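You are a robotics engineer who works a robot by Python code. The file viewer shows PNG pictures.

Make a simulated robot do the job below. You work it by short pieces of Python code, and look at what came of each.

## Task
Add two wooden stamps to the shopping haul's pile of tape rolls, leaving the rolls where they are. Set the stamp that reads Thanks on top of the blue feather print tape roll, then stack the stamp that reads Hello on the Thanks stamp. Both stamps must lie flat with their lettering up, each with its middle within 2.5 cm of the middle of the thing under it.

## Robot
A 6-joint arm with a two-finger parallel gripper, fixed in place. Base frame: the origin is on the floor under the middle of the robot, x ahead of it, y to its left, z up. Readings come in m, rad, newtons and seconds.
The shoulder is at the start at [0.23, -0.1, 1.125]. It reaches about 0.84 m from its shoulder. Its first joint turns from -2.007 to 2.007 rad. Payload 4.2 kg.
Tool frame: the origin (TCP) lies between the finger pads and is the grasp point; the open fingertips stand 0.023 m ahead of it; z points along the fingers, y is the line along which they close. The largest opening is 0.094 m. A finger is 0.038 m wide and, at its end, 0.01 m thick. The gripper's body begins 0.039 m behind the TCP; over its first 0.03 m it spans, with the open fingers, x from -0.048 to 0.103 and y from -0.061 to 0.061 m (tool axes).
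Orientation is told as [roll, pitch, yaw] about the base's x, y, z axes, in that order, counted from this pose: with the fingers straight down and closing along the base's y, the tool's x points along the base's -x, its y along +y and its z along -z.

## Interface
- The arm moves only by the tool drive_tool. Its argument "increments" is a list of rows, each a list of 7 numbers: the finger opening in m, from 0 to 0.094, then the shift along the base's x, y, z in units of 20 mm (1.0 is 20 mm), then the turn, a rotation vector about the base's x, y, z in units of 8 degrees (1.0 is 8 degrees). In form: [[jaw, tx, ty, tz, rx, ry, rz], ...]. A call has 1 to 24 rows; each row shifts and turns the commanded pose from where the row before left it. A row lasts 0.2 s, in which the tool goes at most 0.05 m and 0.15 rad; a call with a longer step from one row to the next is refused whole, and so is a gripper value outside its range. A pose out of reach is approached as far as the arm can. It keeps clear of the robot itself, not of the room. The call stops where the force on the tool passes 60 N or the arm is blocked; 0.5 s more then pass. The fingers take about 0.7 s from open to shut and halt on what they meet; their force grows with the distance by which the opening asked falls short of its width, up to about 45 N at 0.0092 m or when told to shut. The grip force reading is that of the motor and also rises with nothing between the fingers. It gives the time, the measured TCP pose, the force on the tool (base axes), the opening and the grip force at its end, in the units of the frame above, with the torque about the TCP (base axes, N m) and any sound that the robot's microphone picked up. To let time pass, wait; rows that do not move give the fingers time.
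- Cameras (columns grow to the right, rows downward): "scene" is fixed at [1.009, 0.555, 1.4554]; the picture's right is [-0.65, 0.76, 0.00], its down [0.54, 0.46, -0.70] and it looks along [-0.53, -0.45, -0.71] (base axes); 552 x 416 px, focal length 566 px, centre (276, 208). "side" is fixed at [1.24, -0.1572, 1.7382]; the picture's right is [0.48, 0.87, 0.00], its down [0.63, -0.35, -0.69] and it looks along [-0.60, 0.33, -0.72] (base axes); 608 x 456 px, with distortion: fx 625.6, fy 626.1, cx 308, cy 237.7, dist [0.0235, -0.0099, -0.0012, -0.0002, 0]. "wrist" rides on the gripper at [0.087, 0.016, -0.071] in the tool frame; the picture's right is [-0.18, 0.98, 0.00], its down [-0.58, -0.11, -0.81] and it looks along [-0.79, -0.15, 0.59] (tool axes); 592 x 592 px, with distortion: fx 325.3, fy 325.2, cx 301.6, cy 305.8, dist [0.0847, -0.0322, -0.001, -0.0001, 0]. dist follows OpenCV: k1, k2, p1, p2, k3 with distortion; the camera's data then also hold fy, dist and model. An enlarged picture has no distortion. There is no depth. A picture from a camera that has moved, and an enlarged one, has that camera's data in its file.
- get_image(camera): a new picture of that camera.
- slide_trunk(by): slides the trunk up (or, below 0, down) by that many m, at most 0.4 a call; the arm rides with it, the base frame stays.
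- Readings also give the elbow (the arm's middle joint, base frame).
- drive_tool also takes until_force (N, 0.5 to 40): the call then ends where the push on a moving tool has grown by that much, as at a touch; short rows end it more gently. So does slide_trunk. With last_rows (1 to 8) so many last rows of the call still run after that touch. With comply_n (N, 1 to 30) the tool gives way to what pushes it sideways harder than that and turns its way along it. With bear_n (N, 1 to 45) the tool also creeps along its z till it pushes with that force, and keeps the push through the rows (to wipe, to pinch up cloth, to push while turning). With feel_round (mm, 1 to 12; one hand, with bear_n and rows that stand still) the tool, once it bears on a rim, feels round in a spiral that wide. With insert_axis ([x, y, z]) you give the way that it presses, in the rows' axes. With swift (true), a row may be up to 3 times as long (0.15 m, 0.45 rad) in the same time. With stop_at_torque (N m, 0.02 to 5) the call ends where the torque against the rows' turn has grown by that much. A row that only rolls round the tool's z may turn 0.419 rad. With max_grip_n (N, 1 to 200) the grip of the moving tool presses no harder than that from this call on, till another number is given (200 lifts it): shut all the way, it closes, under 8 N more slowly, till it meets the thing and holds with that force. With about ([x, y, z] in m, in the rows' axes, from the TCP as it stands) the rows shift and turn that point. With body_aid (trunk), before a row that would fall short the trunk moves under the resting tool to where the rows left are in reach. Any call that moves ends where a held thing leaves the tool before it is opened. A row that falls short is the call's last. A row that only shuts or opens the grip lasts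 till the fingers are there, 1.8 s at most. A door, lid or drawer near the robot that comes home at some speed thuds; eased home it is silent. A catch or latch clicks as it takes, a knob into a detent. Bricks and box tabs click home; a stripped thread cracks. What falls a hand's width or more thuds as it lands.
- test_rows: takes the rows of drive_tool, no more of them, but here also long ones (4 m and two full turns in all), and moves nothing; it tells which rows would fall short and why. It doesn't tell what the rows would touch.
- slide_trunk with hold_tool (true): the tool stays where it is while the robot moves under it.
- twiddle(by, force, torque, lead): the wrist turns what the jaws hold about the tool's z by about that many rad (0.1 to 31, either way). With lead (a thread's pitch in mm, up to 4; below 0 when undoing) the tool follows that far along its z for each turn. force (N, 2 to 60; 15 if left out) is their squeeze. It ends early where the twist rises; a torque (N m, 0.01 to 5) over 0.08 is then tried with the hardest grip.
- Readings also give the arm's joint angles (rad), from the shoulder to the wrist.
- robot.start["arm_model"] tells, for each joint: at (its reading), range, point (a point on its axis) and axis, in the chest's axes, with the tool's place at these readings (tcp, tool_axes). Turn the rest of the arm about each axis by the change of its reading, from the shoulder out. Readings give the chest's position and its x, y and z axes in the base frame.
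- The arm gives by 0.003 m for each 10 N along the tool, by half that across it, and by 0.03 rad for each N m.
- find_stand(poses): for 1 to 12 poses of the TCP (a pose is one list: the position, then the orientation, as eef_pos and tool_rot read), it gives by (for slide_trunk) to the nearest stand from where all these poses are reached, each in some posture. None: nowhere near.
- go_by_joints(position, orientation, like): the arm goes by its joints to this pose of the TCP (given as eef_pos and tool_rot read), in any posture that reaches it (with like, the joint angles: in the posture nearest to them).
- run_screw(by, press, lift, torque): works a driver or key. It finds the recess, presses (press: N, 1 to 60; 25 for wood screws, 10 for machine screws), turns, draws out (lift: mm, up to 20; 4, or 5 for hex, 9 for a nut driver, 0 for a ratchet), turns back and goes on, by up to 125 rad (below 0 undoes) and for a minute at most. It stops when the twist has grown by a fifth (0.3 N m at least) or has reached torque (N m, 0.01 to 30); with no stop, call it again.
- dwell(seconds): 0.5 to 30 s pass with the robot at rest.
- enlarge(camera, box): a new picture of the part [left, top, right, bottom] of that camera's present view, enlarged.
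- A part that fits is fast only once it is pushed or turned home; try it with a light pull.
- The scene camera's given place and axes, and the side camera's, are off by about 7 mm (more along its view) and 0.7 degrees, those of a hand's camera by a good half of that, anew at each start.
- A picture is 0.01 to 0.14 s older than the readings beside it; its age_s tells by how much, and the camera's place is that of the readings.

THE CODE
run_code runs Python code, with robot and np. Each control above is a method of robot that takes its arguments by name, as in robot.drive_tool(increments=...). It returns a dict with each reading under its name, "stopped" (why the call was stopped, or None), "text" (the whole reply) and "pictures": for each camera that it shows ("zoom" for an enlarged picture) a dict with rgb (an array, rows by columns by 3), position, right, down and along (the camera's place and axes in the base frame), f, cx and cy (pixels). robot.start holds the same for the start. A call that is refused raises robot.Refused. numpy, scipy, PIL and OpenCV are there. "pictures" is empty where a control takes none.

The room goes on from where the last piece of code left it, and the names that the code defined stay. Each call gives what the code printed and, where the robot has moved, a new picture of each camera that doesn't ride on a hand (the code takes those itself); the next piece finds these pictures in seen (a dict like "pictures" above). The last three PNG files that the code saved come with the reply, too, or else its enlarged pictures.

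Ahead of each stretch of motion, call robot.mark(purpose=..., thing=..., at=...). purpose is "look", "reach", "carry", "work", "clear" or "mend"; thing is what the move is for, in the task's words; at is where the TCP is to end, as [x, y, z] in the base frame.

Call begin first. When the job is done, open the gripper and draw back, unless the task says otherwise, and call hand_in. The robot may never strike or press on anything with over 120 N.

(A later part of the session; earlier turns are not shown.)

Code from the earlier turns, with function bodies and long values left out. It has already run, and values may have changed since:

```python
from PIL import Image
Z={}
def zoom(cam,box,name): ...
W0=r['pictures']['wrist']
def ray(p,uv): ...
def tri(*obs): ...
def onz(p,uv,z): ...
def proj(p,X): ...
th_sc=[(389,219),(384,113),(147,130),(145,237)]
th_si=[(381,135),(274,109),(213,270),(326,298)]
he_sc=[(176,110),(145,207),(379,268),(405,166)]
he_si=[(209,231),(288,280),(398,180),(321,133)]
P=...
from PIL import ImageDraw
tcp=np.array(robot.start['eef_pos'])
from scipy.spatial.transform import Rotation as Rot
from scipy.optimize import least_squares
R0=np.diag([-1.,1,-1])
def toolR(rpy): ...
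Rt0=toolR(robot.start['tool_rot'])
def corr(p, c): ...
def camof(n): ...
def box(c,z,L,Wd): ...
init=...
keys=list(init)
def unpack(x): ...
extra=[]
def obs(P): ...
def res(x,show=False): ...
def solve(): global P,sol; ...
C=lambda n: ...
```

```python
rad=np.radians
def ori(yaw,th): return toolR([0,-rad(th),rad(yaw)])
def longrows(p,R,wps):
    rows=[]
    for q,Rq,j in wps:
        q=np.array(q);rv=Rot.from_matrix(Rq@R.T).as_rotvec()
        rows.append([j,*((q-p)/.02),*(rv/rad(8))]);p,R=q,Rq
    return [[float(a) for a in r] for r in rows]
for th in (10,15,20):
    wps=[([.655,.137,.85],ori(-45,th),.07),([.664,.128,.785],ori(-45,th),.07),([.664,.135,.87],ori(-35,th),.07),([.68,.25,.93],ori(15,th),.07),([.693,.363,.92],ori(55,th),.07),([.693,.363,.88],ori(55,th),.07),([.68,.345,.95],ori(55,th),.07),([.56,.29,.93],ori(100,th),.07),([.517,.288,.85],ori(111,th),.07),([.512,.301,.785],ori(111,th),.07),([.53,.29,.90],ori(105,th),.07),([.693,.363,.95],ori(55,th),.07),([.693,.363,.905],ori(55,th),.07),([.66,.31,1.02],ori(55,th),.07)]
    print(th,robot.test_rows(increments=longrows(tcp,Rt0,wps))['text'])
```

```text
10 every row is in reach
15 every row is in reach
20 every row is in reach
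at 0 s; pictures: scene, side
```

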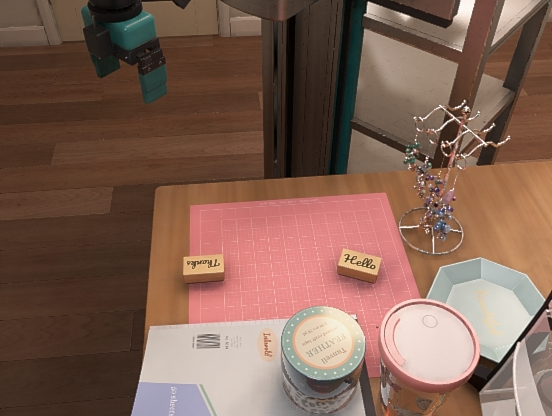

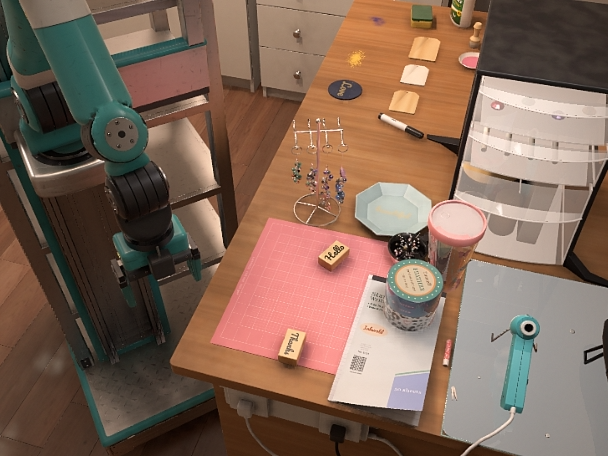

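```python
from scipy.spatial.transform import Slerp
from math import comb
last=robot.start
def pose(): return np.array(last['eef_pos']),toolR(last['tool_rot'])
def show(r):
    print({k:r.get(k) for k in ('stopped','time_s','eef_pos','tool_rot','force','moment','width','grasp_force','joint angles','chest position')})
    print([l for l in r['text'].splitlines() if 'sound' in l.lower()])
def ease(n,k=3):
    w=np.array([min(1,(i+.6)/k,(n-i-.4)/k) for i in range(n)]);return np.cumsum(w)/w.sum()
def plan(ctrl,Rq,j0,j1,n,k=3,rwin=(0,1)):
    p,R=pose();cp=[p]+[np.array(c,float) for c in ctrl];m=len(cp)-1
    ts=np.linspace(0,1,400)
    B=np.array([sum(comb(m,i)*t**i*(1-t)**(m-i)*cp[i] for i in range(m+1)) for t in ts])
    L=np.r_[0,np.cumsum(np.linalg.norm(np.diff(B,axis=0),axis=1))];L/=L[-1]
    sl=Slerp([0,1],Rot.from_matrix([R,Rq]));wps=[]
    for s in ease(n,k):
        q=np.array([np.interp(s,L,B[:,i]) for i in range(3)])
        a=np.clip((s-rwin[0])/(rwin[1]-rwin[0]),0,1)
        wps.append((q,sl(a).as_matrix(),j0+(j1-j0)*min(s,1)))
    rows=longrows(p,R,wps);A=np.array(rows)
    print('max step',np.linalg.norm(A[:,1:4],axis=1).max()*.02,np.linalg.norm(A[:,4:],axis=1).max()*rad(8))
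    return rows,wps
def go(rows,**kw):
    global last
    last=robot.drive_tool(increments=rows,**kw);show(last);return last
POSE={}
def wrist(name,polys=()):
    p=robot.get_image(camera='wrist')['pictures']['wrist'];Z[name]=p;POSE[name]=pose()
    im=Image.fromarray(p['rgb']).resize((1184,1184),Image.LANCZOS);d=ImageDraw.Draw(im)
    for poly in polys: d.polygon([tuple(2*proj(C(name),X)) for X in poly],outline='blue')
    im.save(name+'.png')
TH=15
yT=np.degrees(P['th'][2]);RT=ori(yT,TH)
gT=np.array([*P['th'][:2],0.771])-RT[:,2]*0.0145
pre=gT-RT[:,2]*0.055
rows,wps=plan([[pre[0]-.012,pre[1]-.01,0.95],pre],RT,.0936,.07,13)
robot.mark(purpose='reach',thing='Thanks stamp',at=[float(a) for a in gT])
go(rows)
wrist('w1',[box(P['th'],*P['dim'])])
```

```text
max step 0.02779007823398061 0.0809967086254891
{'stopped': None, 'time_s': 3.1, 'eef_pos': [0.6549, 0.1381, 0.8379], 'tool_rot': [0.001, -0.263, -0.786], 'force': [0.1, -0.5, 0.6], 'moment': [-0.01, 0.02, 0.01], 'width': 0.071, 'grasp_force': 0.0, 'joint angles': [-0.649, 1.028, 0.0, 1.698, 0.279, 0.368, 1.328], 'chest position': [0.2304, 0.0, 1.1255]}
[]
at 3 s; pictures: scene, side, w1.png
```

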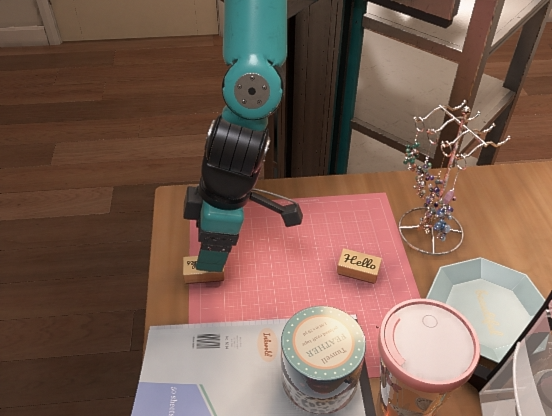

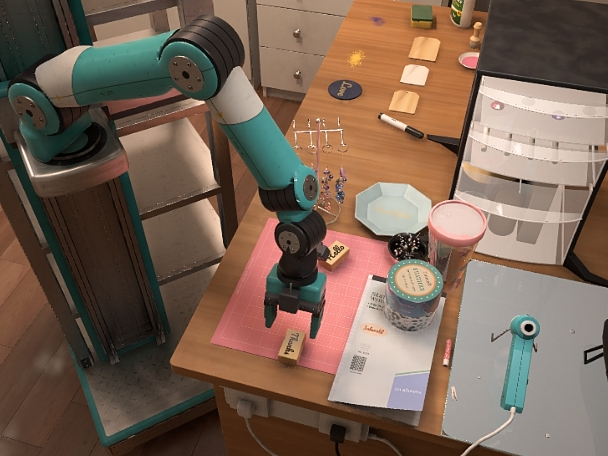

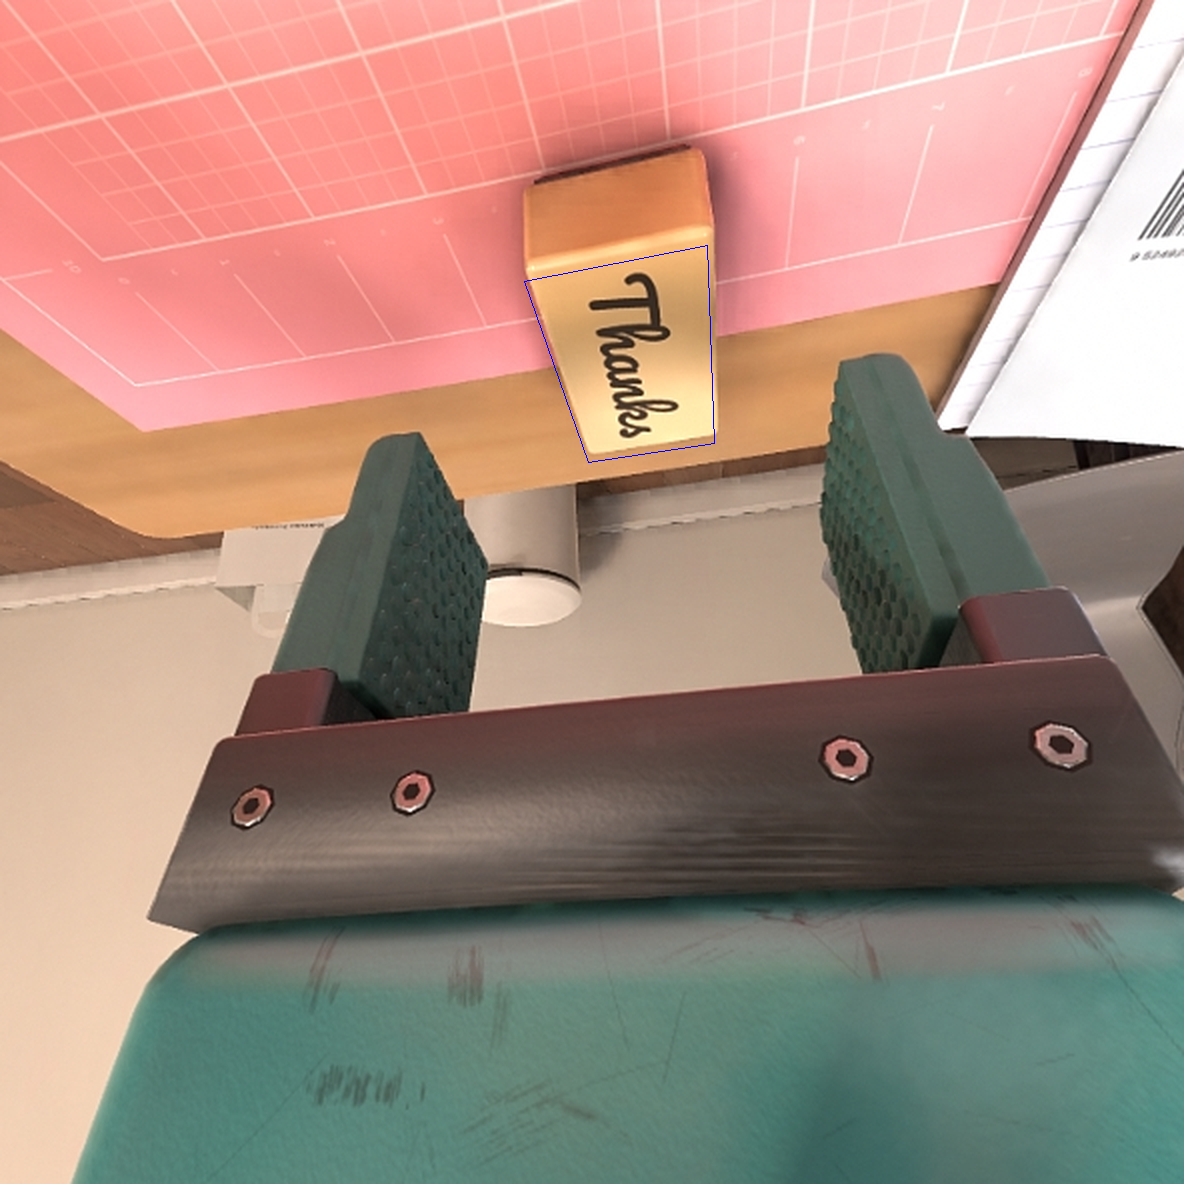

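```python
def ex1(P):
    T=box(P['th'],*P['dim']);m=P['m']
    O=[('w1',T[i],np.array(uv)/2,1) for i,uv in enumerate(((715,229),(524,268),(589,457),(718,436)))]
    O+=[('w1',np.array([m[0],m[1],m[8]]),np.array((141,431))/2,1),('w1',np.array([m[4],m[5],m[8]]),np.array((137,386))/2,1)]
    return O
extra.append(ex1);solve()
```

```text
cost 14.192263193323516
sc [-0.      0.0032 -0.0031 -0.0034  0.007   0.0068] +- [0.003  0.0028 0.0019 0.003  0.0035 0.0028]
si [-0.0014  0.0017 -0.0054 -0.0048 -0.0001 -0.0054] +- [0.0031 0.0024 0.0026 0.0023 0.0028 0.0031]
w [-0.0067  0.0033 -0.0011  0.0026  0.0034 -0.    ] +- [0.0003 0.0007 0.0009 0.0025 0.0024 0.0018]
th [ 0.6669  0.1266 -0.7837] +- [0.0004 0.0005 0.0049]
he [0.5098 0.307  1.9393] +- [0.0012 0.0007 0.0078]
dim [0.7784 0.061  0.035 ] +- [0.0008 0.0003 0.0003]
roll [0.6949 0.369  0.85  ] +- [0.0014 0.001  0.0018]
m [0.5748 0.0001 0.3297 0.2442 0.5729 0.0226 0.3485 0.2448 0.7523] +- [0.0007 0.0008 0.0019 0.0012 0.0007 0.0008 0.0018 0.0012 0.0009]
cup [0.6374 0.4666 0.922 ] +- [0.0017 0.001  0.0018]
pad [0.5801 0.3505 0.7573] +- [0.0016 0.001  0.0019]
scr [ 0.0258  0.0216  0.0393 -0.0476] +- [0.0006 0.0002 0.0003 0.0009]
fing [0.0185 0.0475 0.023 ] +- [0.0003 0.0004 0.0006]
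at 3 s; pictures: none, as the robot has not moved
```

```python
yT=np.degrees(P['th'][2]);RT=ori(yT,TH)
gT=np.array([*P['th'][:2],0.7695])-RT[:,2]*0.0145
print(gT)
rows,wps=plan([gT],RT,.07,.06,6,k=2)
robot.mark(purpose='reach',thing='Thanks stamp',at=[float(a) for a in gT])
go(rows+[[.06,0,0,0,0,0,0],[0,0,0,0,0,0,0]],max_grip_n=18)
wrist('w2',[box(P['th'],*P['dim'])])
```

```text
[0.6642 0.1293 0.7835]
max step 0.013306713539128193 0.0006180647823761939
{'stopped': None, 'time_s': 6.2, 'eef_pos': [0.663, 0.1303, 0.7825], 'tool_rot': [0.0, -0.261, -0.786], 'force': [0.5, -0.4, 0.0], 'moment': [0.02, 0.0, -0.01], 'width': 0.0353, 'grasp_force': 15.6, 'joint angles': [-0.621, 1.168, 0.0, 1.613, 0.272, 0.309, 1.318], 'chest position': [0.2304, 0.0, 1.1255]}
[]
at 6 s; pictures: scene, side, w2.png
```

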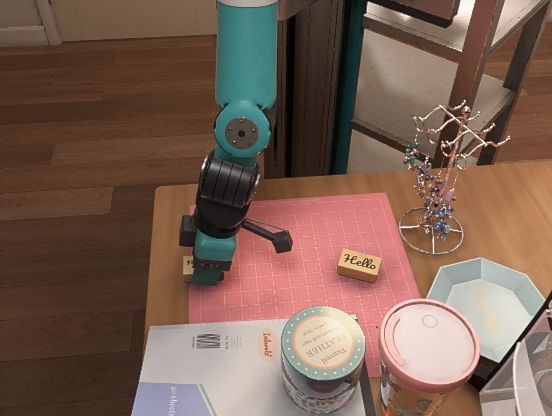

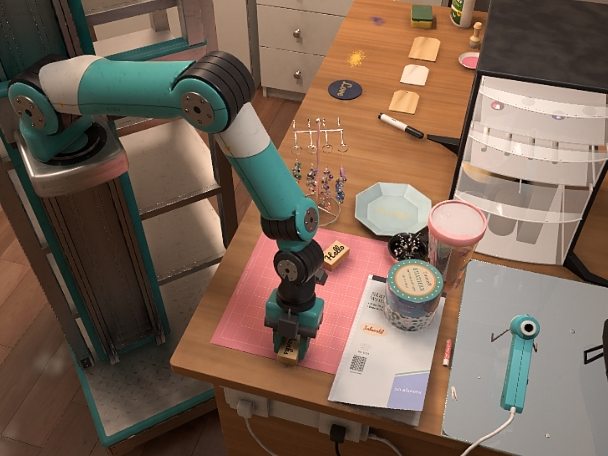

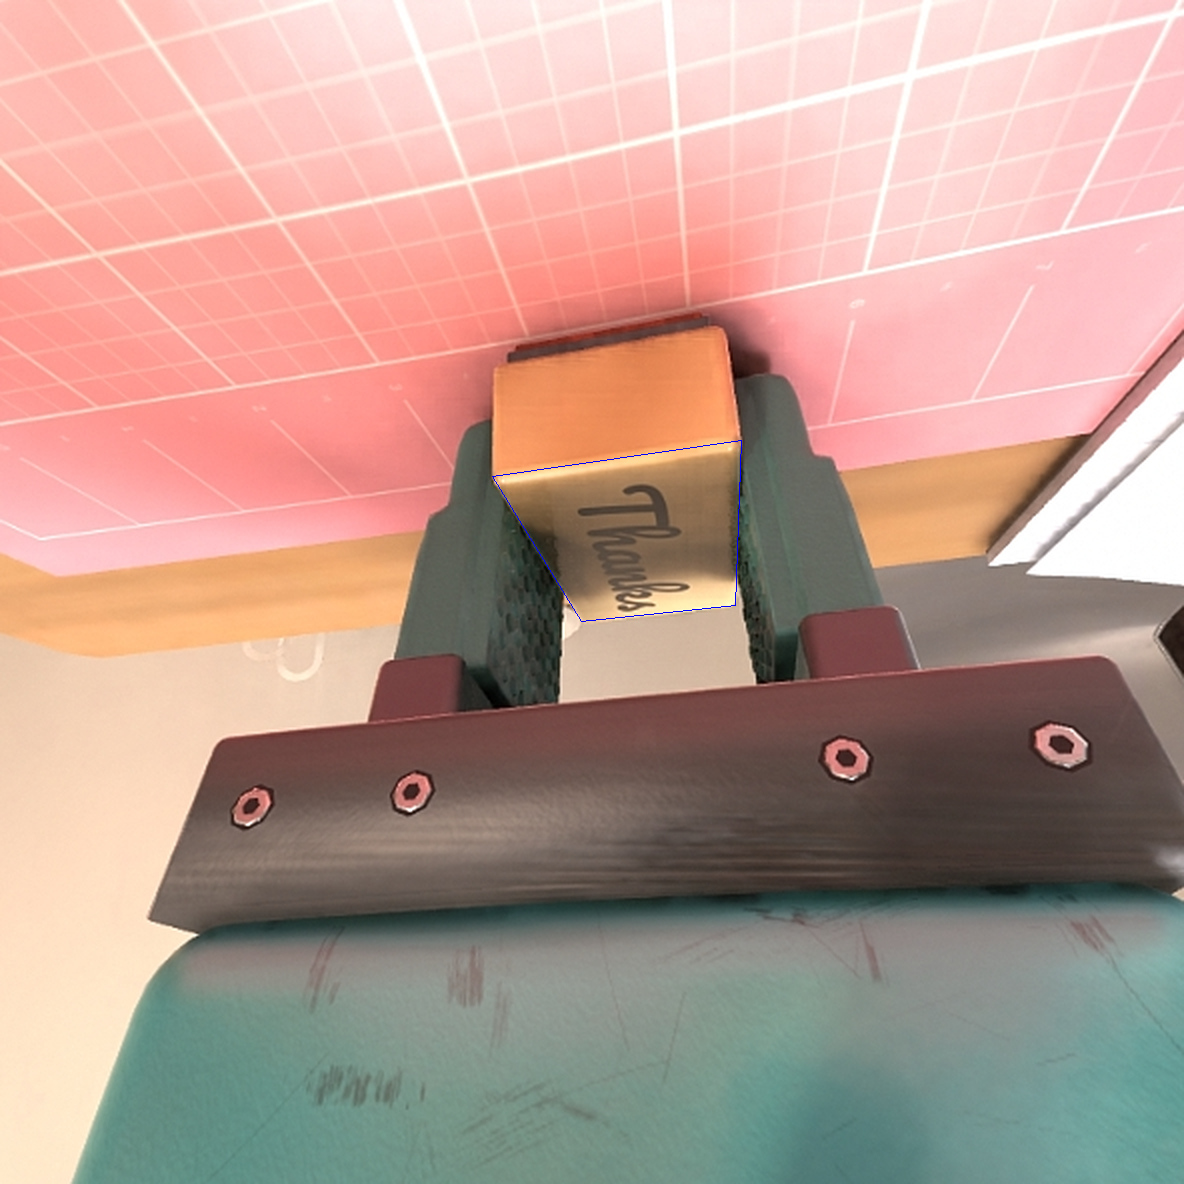

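```python
p,R=pose()
offT=R.T@(np.array([*P['th'][:2],P['m'][8]])-p)   # stamp's bottom centre in tool frame
topT=[R.T@(X-p) for X in box(P['th'],*P['dim'])]
RP=ori(55,TH)
plT=P['roll']-RP@offT;print(plT)
above=plT+[0,0,.022]
rows,wps=plan([[p[0],p[1],0.93],[.685,.31,.96],above],RP,0,0,20,rwin=(.06,.95))
for q,_,_ in wps[::2]: print(q)
print(robot.test_rows(increments=rows)['text'])
robot.mark(purpose='carry',thing='Thanks stamp',at=[float(a) for a in plT])
go(rows)
circ=lambda c,r:[np.array(c)+[r*np.cos(a),r*np.sin(a),0] for a in np.linspace(0,2*np.pi,40)]
rr=np.linalg.norm(onz(C('sc_roll'),(135,160),P['roll'][2])-P['roll']);print(rr)
p,R=pose()
wrist('w3',[[p+R@v for v in topT],circ(P['roll'],rr)])
```

```text
[0.6919 0.3645 0.8802]
max step 0.018977529484622797 0.1140535159763211
[0.663  0.1303 0.7863]
[0.6633 0.133  0.8127]
[0.6648 0.1448 0.8486]
[0.6674 0.1662 0.8798]
[0.671  0.1952 0.9039]
[0.6751 0.2292 0.9201]
[0.6797 0.2658 0.9285]
[0.6843 0.3034 0.9288]
[0.6888 0.3398 0.9193]
[0.6916 0.3618 0.9049]
every row is in reach
{'stopped': None, 'time_s': 10.6, 'eef_pos': [0.6915, 0.3651, 0.9036], 'tool_rot': [-0.005, -0.262, 0.959], 'force': [-1.0, 0.2, -0.8], 'moment': [0.02, -0.03, -0.02], 'width': 0.0355, 'grasp_force': 15.9, 'joint angles': [-0.768, 1.178, 0.0, 1.018, -0.058, 0.688, -0.147], 'chest position': [0.2304, 0.0, 1.1255]}
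[]
0.05132419948255588
at 11 s; pictures: scene, side, w3.png
```

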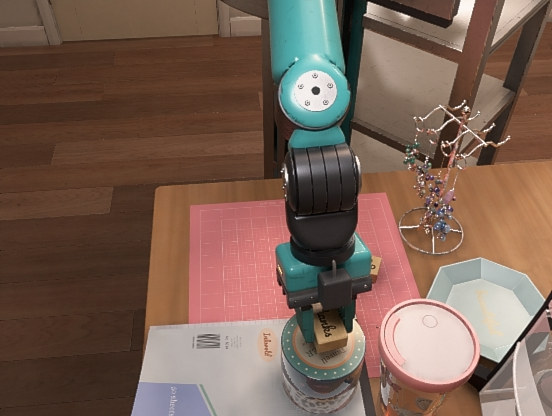

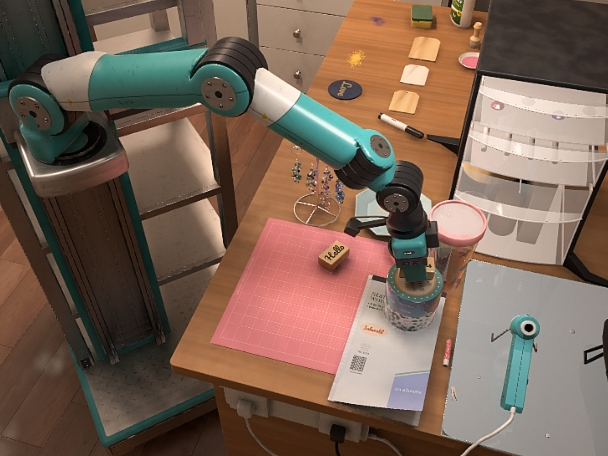

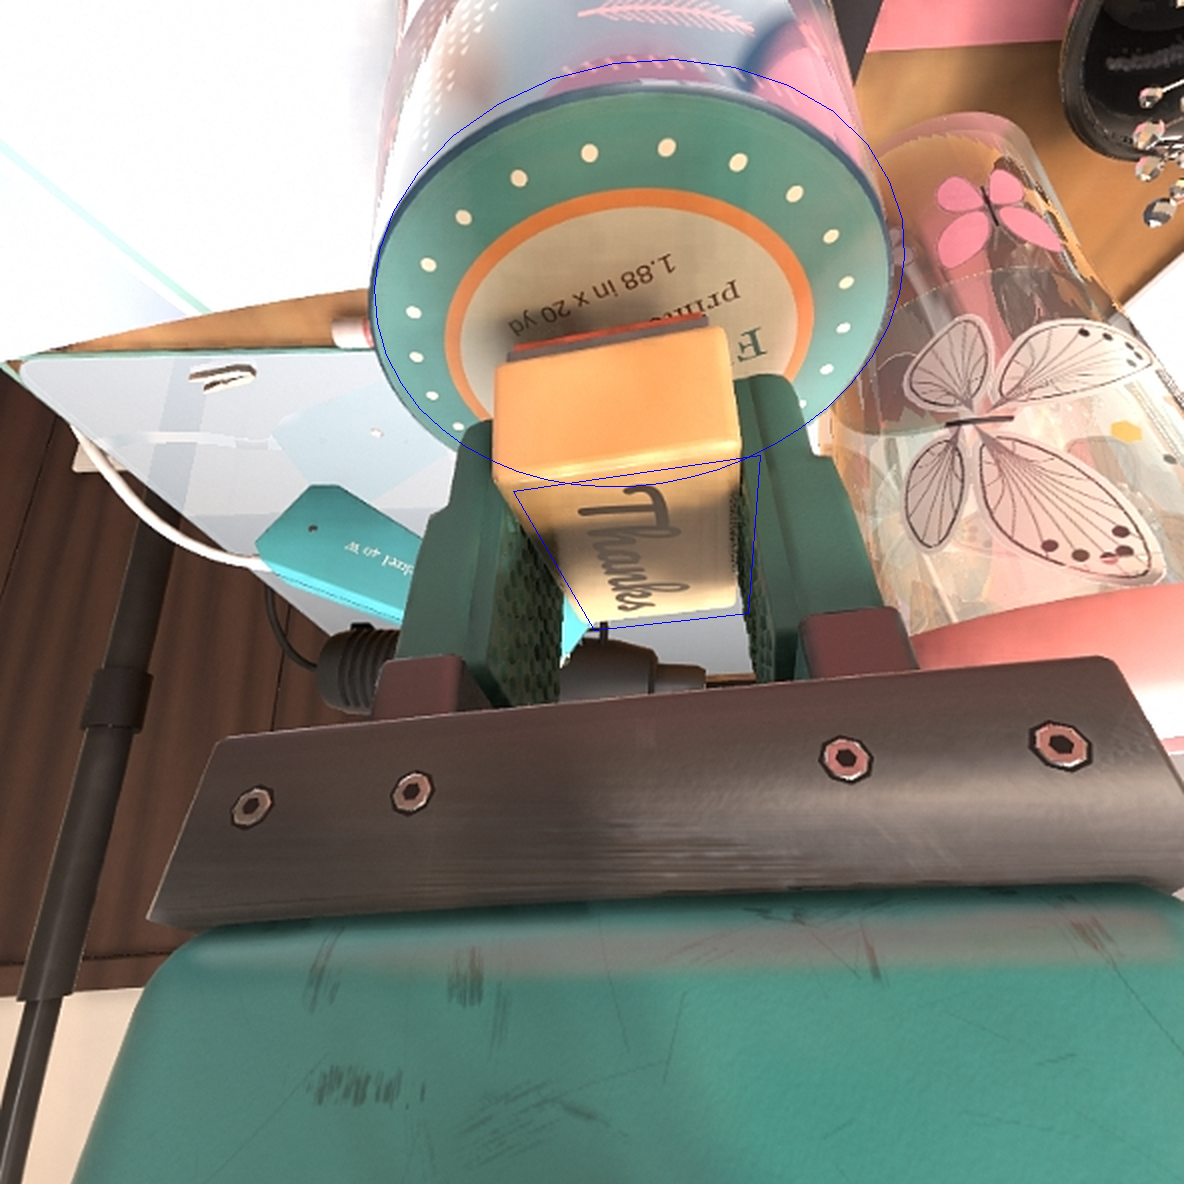

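```python
def fitc(Q):
    Q=np.array(Q)[:,:2];A=np.c_[2*Q,np.ones(len(Q))];s=np.linalg.lstsq(A,(Q**2).sum(1),rcond=None)[0];r=np.sqrt(s[2]+s[:2]@s[:2]);return s[:2],r,np.std(np.linalg.norm(Q-s[:2],axis=1))
dw=np.array([(458,427),(432,395),(416,357),(415,313),(428,264),(463,217),(519,177),(589,153),(667,147),(738,162),(795,193),(831,236),(846,282),(843,327),(827,369)])/2
ds=[(275,51),(244,54),(215,64),(191,80),(172,102),(160,128),(157,156),(162,184),(174,211),(195,235),(222,254),(254,266),(288,270),(321,266),(352,255),(378,236),(396,213)]
for z in (.846,.848,.85,.852):
    print(z,fitc([onz(C('w3'),u,z) for u in dw]),fitc([onz(C('sc_roll'),u,z) for u in ds]))
def tool_from_cam(n):
    B=np.array([Z[n]['right'],Z[n]['down'],Z[n]['along']]).T;B0=np.array([W0['right'],W0['down'],W0['along']]).T
    R=B@B0.T@Rt0;return Z[n]['position']-R@Rt0.T@(W0['position']-tcp),R
for n in ('w1','w2','w3'): print(tool_from_cam(n)[0],POSE[n][0],Rot.from_matrix(tool_from_cam(n)[1]@R0).as_euler('xyz'))
zoom('scene',[260,230,480,416],'sc_a');
```

```text
0.846 (array([0.7014, 0.374 ]), np.float64(0.045983657898195085), np.float64(0.00011955509520778819)) (array([0.6923, 0.3676]), np.float64(0.04407945286503898), np.float64(0.00013445970717776163))
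0.848 (array([0.7   , 0.3723]), np.float64(0.04510855836952029), np.float64(0.00011727988239852617)) (array([0.6934, 0.3682]), np.float64(0.04393477589064093), np.float64(0.0001340183853747587))
0.85 (array([0.6986, 0.3706]), np.float64(0.04423345884084375), np.float64(0.00011500466958925386)) (array([0.6944, 0.3688]), np.float64(0.043790098916237905), np.float64(0.00013357706357176012))
0.852 (array([0.6971, 0.3689]), np.float64(0.04335835931217304), np.float64(0.00011272945677999985)) (array([0.6955, 0.3694]), np.float64(0.0436454219418273), np.float64(0.00013313574176874432))
[0.6532 0.1378 0.8376] [0.6549 0.1381 0.8379] [-0.0033 -0.263  -0.7852]
[0.6638 0.1294 0.7834] [0.663  0.1303 0.7825] [-0.0045 -0.2636 -0.7835]
[0.6931 0.3629 0.9031] [0.6915 0.3651 0.9036] [-0.0055 -0.2621  0.9593]
sc_a {'position': array([1.009 , 0.555 , 1.4554]), 'right': array([-0.647 ,  0.7625,  0.    ]), 'down': array([ 0.5436,  0.4613, -0.7012]), 'along': array([-0.5346, -0.4537, -0.713 ]), 'f': 1265.5, 'cx': 65.8, 'cy': -49.2, 'age_s': 0.119, 'rgb': (416, 552, 3)}
at 11 s; pictures: sc_a.png
```

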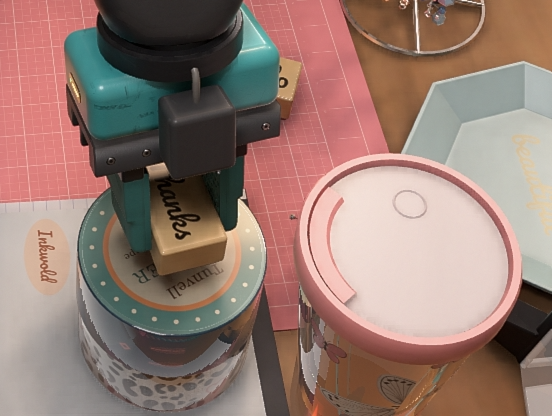

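```python
robot.mark(purpose='carry',thing='Thanks stamp',at=[.693,.365,.881])
dz=[4,5,5,3,2,1.5,1,1,1,1,1,1,1]
rows=[[0,(.0004/.02 if i<3 else 0),(.0002/.02 if i<3 else 0),-d/20,0,0,0] for i,d in enumerate(dz)]
go(rows,until_force=2.5)
print(last['text'])
wrist('w4')
zoom('scene',[270,290,390,400],'sc_b');
```

```text
{'stopped': "stopped in row 8: the force on the tool changed by as much as was asked; the commanded pose now lies on the row's line, as far along as the tool got", 'time_s': 12.8, 'eef_pos': [0.693, 0.365, 0.8829], 'tool_rot': [-0.004, -0.261, 0.958], 'force': [0.3, -0.7, 0.7], 'moment': [0.05, -0.01, 0.02], 'width': 0.0355, 'grasp_force': 15.9, 'joint angles': [-0.768, 1.222, 0.0, 0.995, -0.058, 0.668, -0.147], 'chest position': [0.2303, 0.0, 1.1255]}
[]
time_s: 12.8
eef_pos: [0.693, 0.365, 0.8829]
tool_rot: [-0.004, -0.261, 0.958]
force: [0.3, -0.7, 0.7]
moment: [0.05, -0.01, 0.02]
width: 0.0355
grasp_force: 15.9
joint angles: [-0.768, 1.222, 0.0, 0.995, -0.058, 0.668, -0.147]
elbow: [0.4755, 0.1378, 1.2122]
joints allow a turn about the tool's z of: [3.142, -2.793]
trunk travel left (down, up): [-0.72, 0.27]
chest position: [0.2303, 0.0, 1.1255]
chest axes: [[1.0, 0.0, 0.0], [0.0, 1.0, 0.0], [0.0, 0.0, 1.0]]
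stopped in row 8: the force on the tool changed by as much as was asked; the commanded pose now lies on the row's line, as far along as the tool got
sc_b {'position': array([1.009 , 0.555 , 1.4554]), 'right': array([-0.647 ,  0.7625,  0.    ]), 'down': array([ 0.5436,  0.4613, -0.7012]), 'along': array([-0.5346, -0.4537, -0.713 ]), 'f': 2139.8, 'cx': 71.8, 'cy': -310.1, 'age_s': 0.104, 'rgb': (416, 552, 3)}
at 13 s; pictures: scene, side, w4.png, sc_b.png
```

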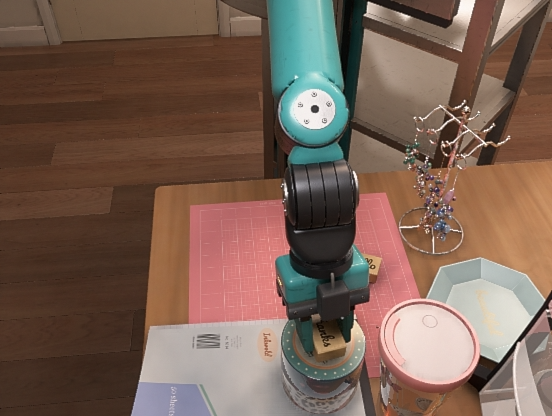

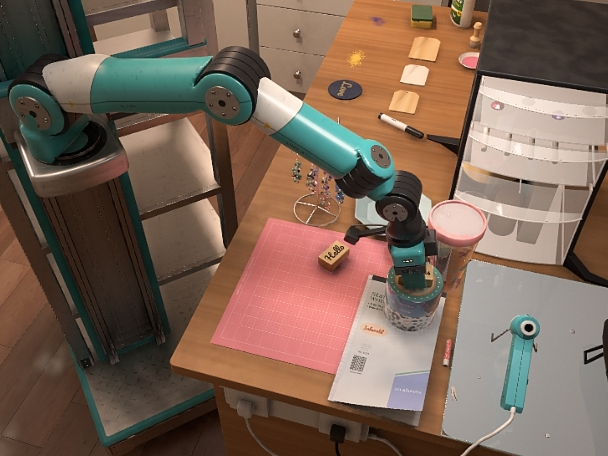

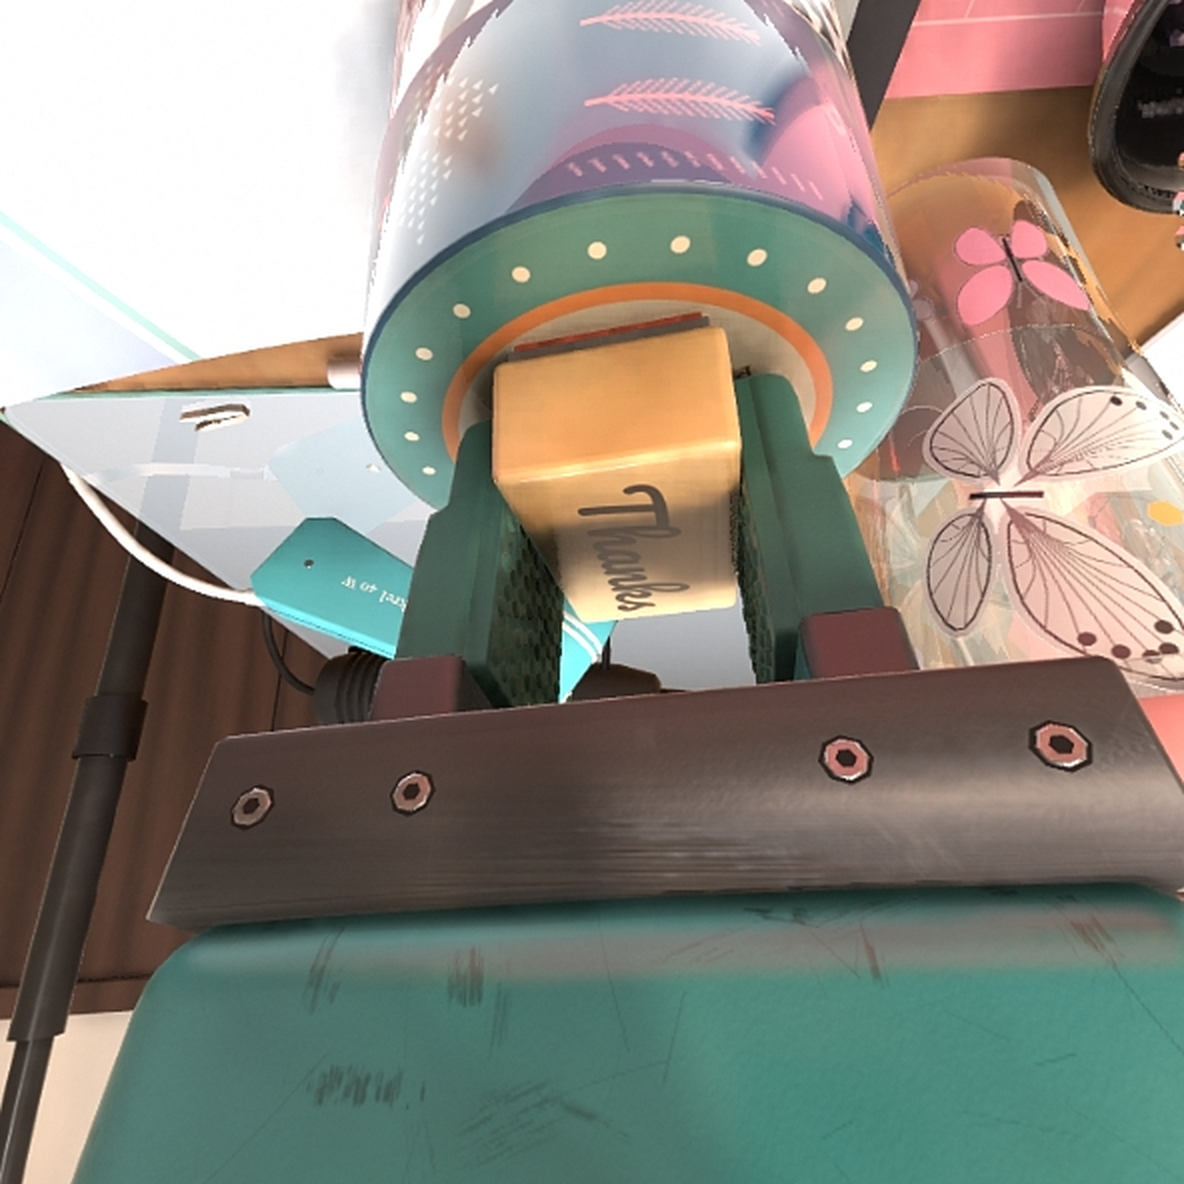

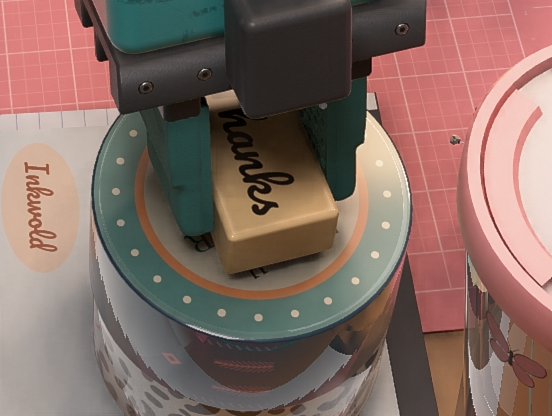

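```python
dw4=np.array([(429,471),(412,437),(409,398),(424,354),(461,311),(521,274),(597,250),(680,244),(756,257),(816,285),(854,324),(868,366),(864,407),(845,443)])/2
for z in (.850,.851,.852,.853): print(z,fitc([onz(C('w3'),u,z) for u in dw]),fitc([onz(C('w4'),u,z) for u in dw4]))
p4,R4=tool_from_cam('w4');print(p4,p4+R4@offT,tool_from_cam('w2')[0][2]-P['m'][8])
yH=np.degrees(P['he'][2]);RH=ori(yH,TH)
gH=np.array([*P['he'][:2],0.7695])-RH[:,2]*0.0145
preH=gH-RH[:,2]*0.055
p,R=pose()
ctrlH=[p+[-.008,-.012,.09],[.62,.32,.99],[.525,.275,.94],preH]
rows,wps=plan(ctrlH,RH,.052,.07,18,rwin=(.15,.92))
for q,Rq,j in wps: print(q,np.degrees(Rot.from_matrix(Rq@R0).as_euler('xyz')),round(j,3))
```

```text
0.85 (array([0.6986, 0.3706]), np.float64(0.04423345884084375), np.float64(0.00011500466958925386)) (array([0.6981, 0.3703]), np.float64(0.04448719759361367), np.float64(4.662397510701754e-05))
0.851 (array([0.6978, 0.3697]), np.float64(0.043795909076512554), np.float64(0.00011386706318463577)) (array([0.6973, 0.3693]), np.float64(0.043942537422802054), np.float64(4.60531542052888e-05))
0.852 (array([0.6971, 0.3689]), np.float64(0.04335835931217304), np.float64(0.00011272945677999985)) (array([0.6964, 0.3682]), np.float64(0.04339787725198588), np.float64(4.5482333303561694e-05))
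0.853 (array([0.6964, 0.368 ]), np.float64(0.042920809547839174), np.float64(0.0001115918503753635)) (array([0.6955, 0.3672]), np.float64(0.04285321708118957), np.float64(4.491151240184468e-05))
[0.693  0.3624 0.8835] [0.696  0.3668 0.8533] 0.031159351780694733
max step 0.02009605939655262 0.08393444829445712
[0.6926 0.3644 0.8869] [ -0.2292 -14.9542  54.8894] 0.052
[0.691  0.3627 0.8973] [ -0.2292 -14.9542  54.8894] 0.053
[0.6867 0.3592 0.9138] [ -0.2292 -14.9542  54.8894] 0.054
[0.6785 0.3536 0.9312] [ -0.2228 -14.9525  56.4266] 0.055
[0.6663 0.3463 0.9454] [ -0.2024 -14.9481  61.2304] 0.056
[0.6507 0.3378 0.9548] [ -0.1818 -14.9454  66.0341] 0.057
[0.6332 0.3289 0.9587] [ -0.161  -14.9444  70.8378] 0.059
[0.6152 0.3201 0.9579] [ -0.1402 -14.9451  75.6415] 0.06
[0.5975 0.312  0.9529] [ -0.1196 -14.9474  80.4452] 0.061
[0.5807 0.3047 0.9447] [ -0.0992 -14.9515  85.249 ] 0.062
[0.5651 0.2985 0.9336] [ -0.0792 -14.9571  90.0529] 0.063
[0.5512 0.2936 0.92  ] [ -0.0598 -14.9644  94.8569] 0.065
[0.5392 0.29   0.9043] [ -0.0411 -14.9732  99.6611] 0.066
[0.5294 0.2879 0.8868] [ -0.0232 -14.9835 104.4656] 0.067
[0.5222 0.2875 0.8681] [ -0.0062 -14.9952 109.2702] 0.068
[0.5182 0.2885 0.8511] [  0.     -15.     111.1153] 0.069
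[0.5166 0.2897 0.8406] [  0.     -15.     111.1153] 0.07
[0.5162 0.2902 0.8366] [  0.     -15.     111.1153] 0.07
at 13 s; pictures: none, as the robot has not moved
```

```python
p,R=pose()
up=p+[-.016,-.013,.052]
robot.mark(purpose='clear',thing='Thanks stamp',at=[float(a) for a in up])
rows,_=plan([p+[-.003,-.004,.035],up],R,.054,.054,5,k=2)
go([[.054,0,0,0,0,0,0],[.054,0,0,0,0,0,0]]+rows)
if last['stopped'] is None:
    wrist('w5')
    robot.mark(purpose='reach',thing='Hello stamp',at=[float(a) for a in gH])
    rows,wps=plan([[.61,.315,.975],[.527,.277,.93],preH],RH,.054,.07,14,rwin=(0,.92))
    go(rows)
    wrist('w6',[box(P['he'],*P['dim'])])
    zoom('scene',[270,290,390,400],'sc_c')
```

```text
max step 0.01772845171157726 1.76445340539272e-16
{'stopped': None, 'time_s': 14.9, 'eef_pos': [0.6774, 0.3515, 0.9364], 'tool_rot': [-0.003, -0.262, 0.965], 'force': [0.3, -0.4, 0.3], 'moment': [-0.02, 0.0, 0.02], 'width': 0.0544, 'grasp_force': 0.1, 'joint angles': [-0.77, 1.054, 0.0, 1.173, -0.059, 0.654, -0.154], 'chest position': [0.2303, 0.0, 1.1255]}
[]
max step 0.021360752526520827 0.09463397696688437
{'stopped': None, 'time_s': 18.1, 'eef_pos': [0.5166, 0.2906, 0.8355], 'tool_rot': [-0.002, -0.262, 1.934], 'force': [-0.4, -0.1, -0.1], 'moment': [0.0, 0.04, -0.01], 'width': 0.0697, 'grasp_force': 0.1, 'joint angles': [-0.813, 1.012, 0.0, 1.763, -0.241, 0.244, -1.045], 'chest position': [0.2304, 0.0, 1.1255]}
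[]
sc_c {'position': array([1.009 , 0.555 , 1.4554]), 'right': array([-0.647 ,  0.7625,  0.    ]), 'down': array([ 0.5436,  0.4613, -0.7012]), 'along': array([-0.5346, -0.4537, -0.713 ]), 'f': 2139.8, 'cx': 71.8, 'cy': -310.1, 'age_s': 0.118, 'rgb': (416, 552, 3)}
at 18 s; pictures: scene, side, w5.png, w6.png, sc_c.png
```

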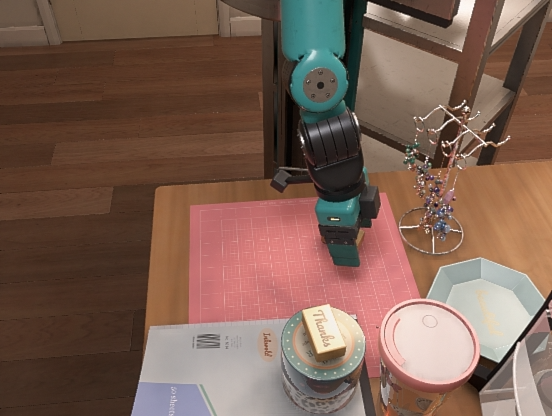

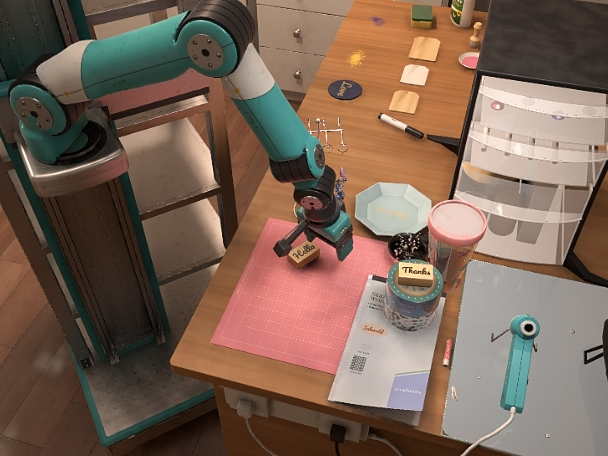

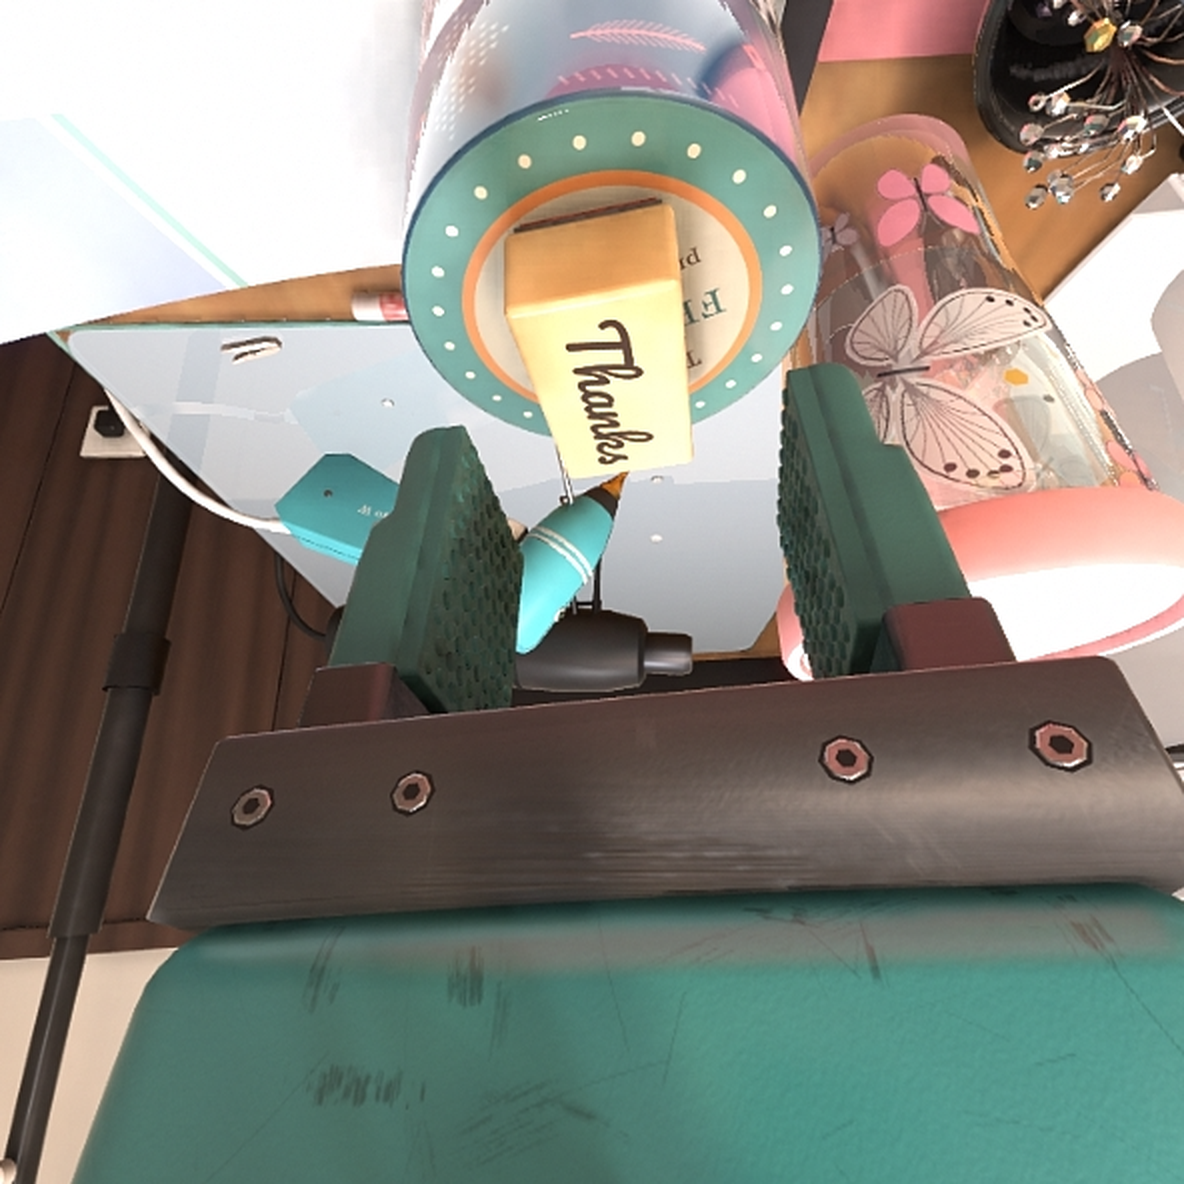

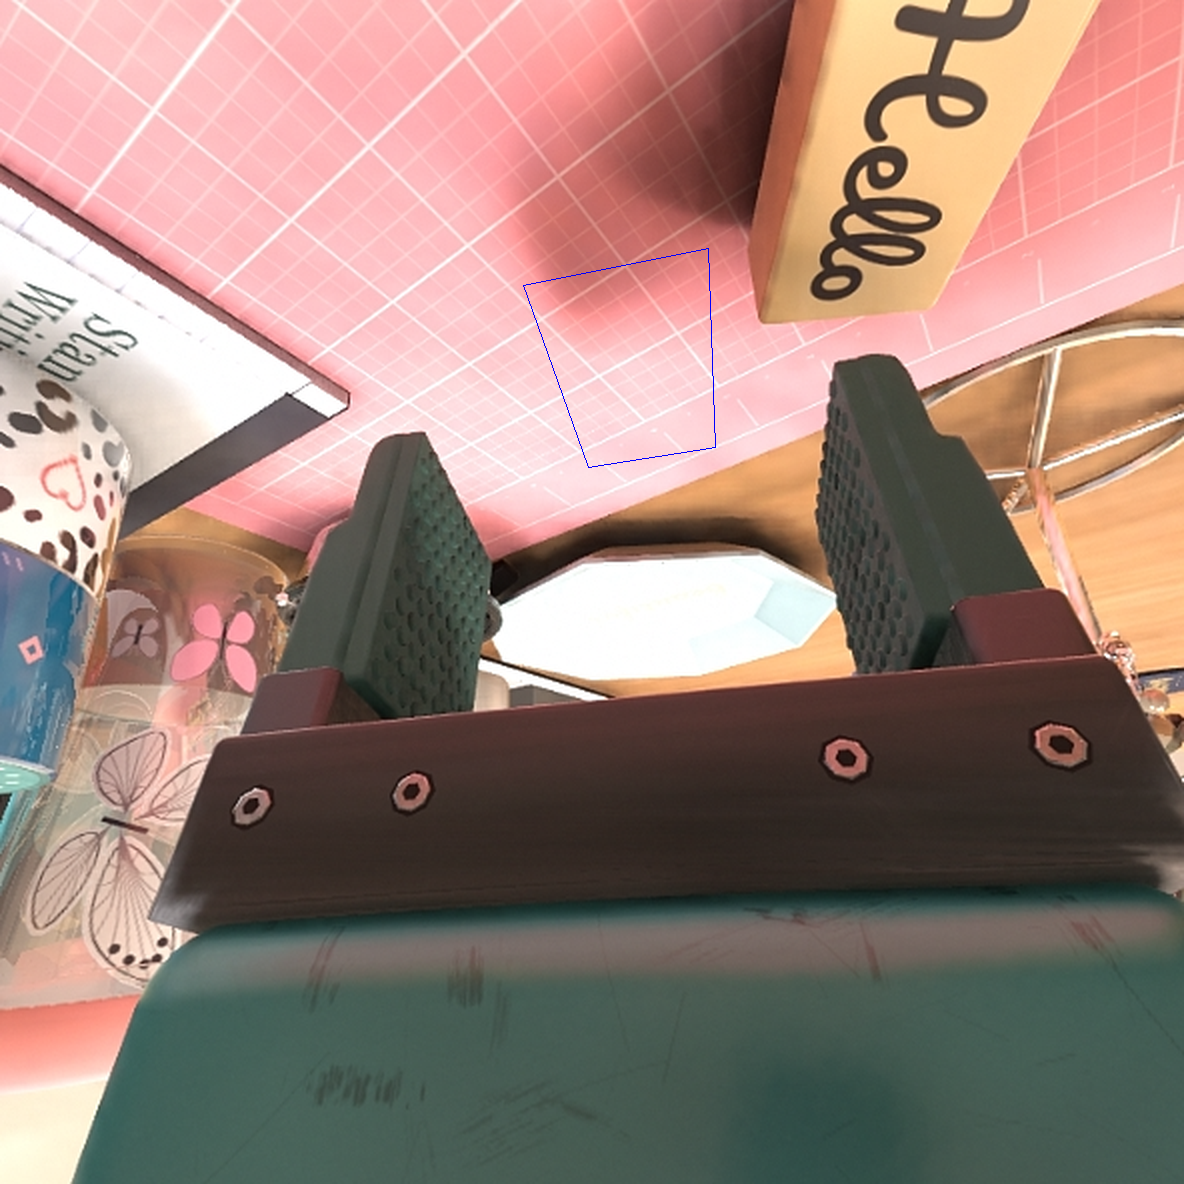

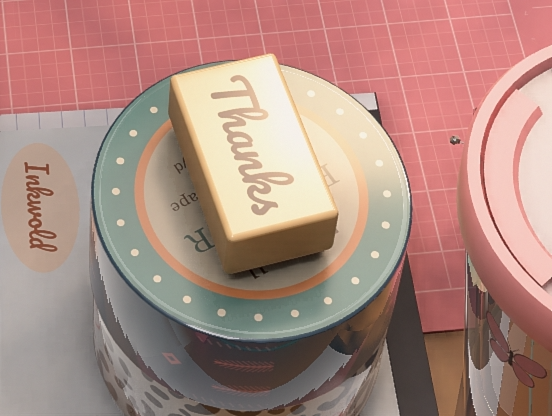

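```python
wrist('w7',[box(P['he'],*P['dim'])])
zoom('side',[265,210,355,295],'si_h2')
zoom('scene',[295,200,395,290],'sc_h2');
```

```text
si_h2 {'position': array([ 1.24  , -0.1572,  1.7382]), 'right': array([0.4842, 0.8749, 0.    ]), 'down': array([ 0.6329, -0.3503, -0.6904]), 'along': array([-0.6041,  0.3343, -0.7234]), 'f': 3345.7, 'cx': 293.2, 'cy': 148.0, 'age_s': 0.072, 'rgb': (454, 608, 3)}
sc_h2 {'position': array([1.009 , 0.555 , 1.4554]), 'right': array([-0.647 ,  0.7625,  0.    ]), 'down': array([ 0.5436,  0.4613, -0.7012]), 'along': array([-0.5346, -0.4537, -0.713 ]), 'f': 2615.4, 'cx': -42.9, 'cy': 37.0, 'age_s': 0.118, 'rgb': (416, 552, 3)}
at 18 s; pictures: w7.png, si_h2.png, sc_h2.png
```

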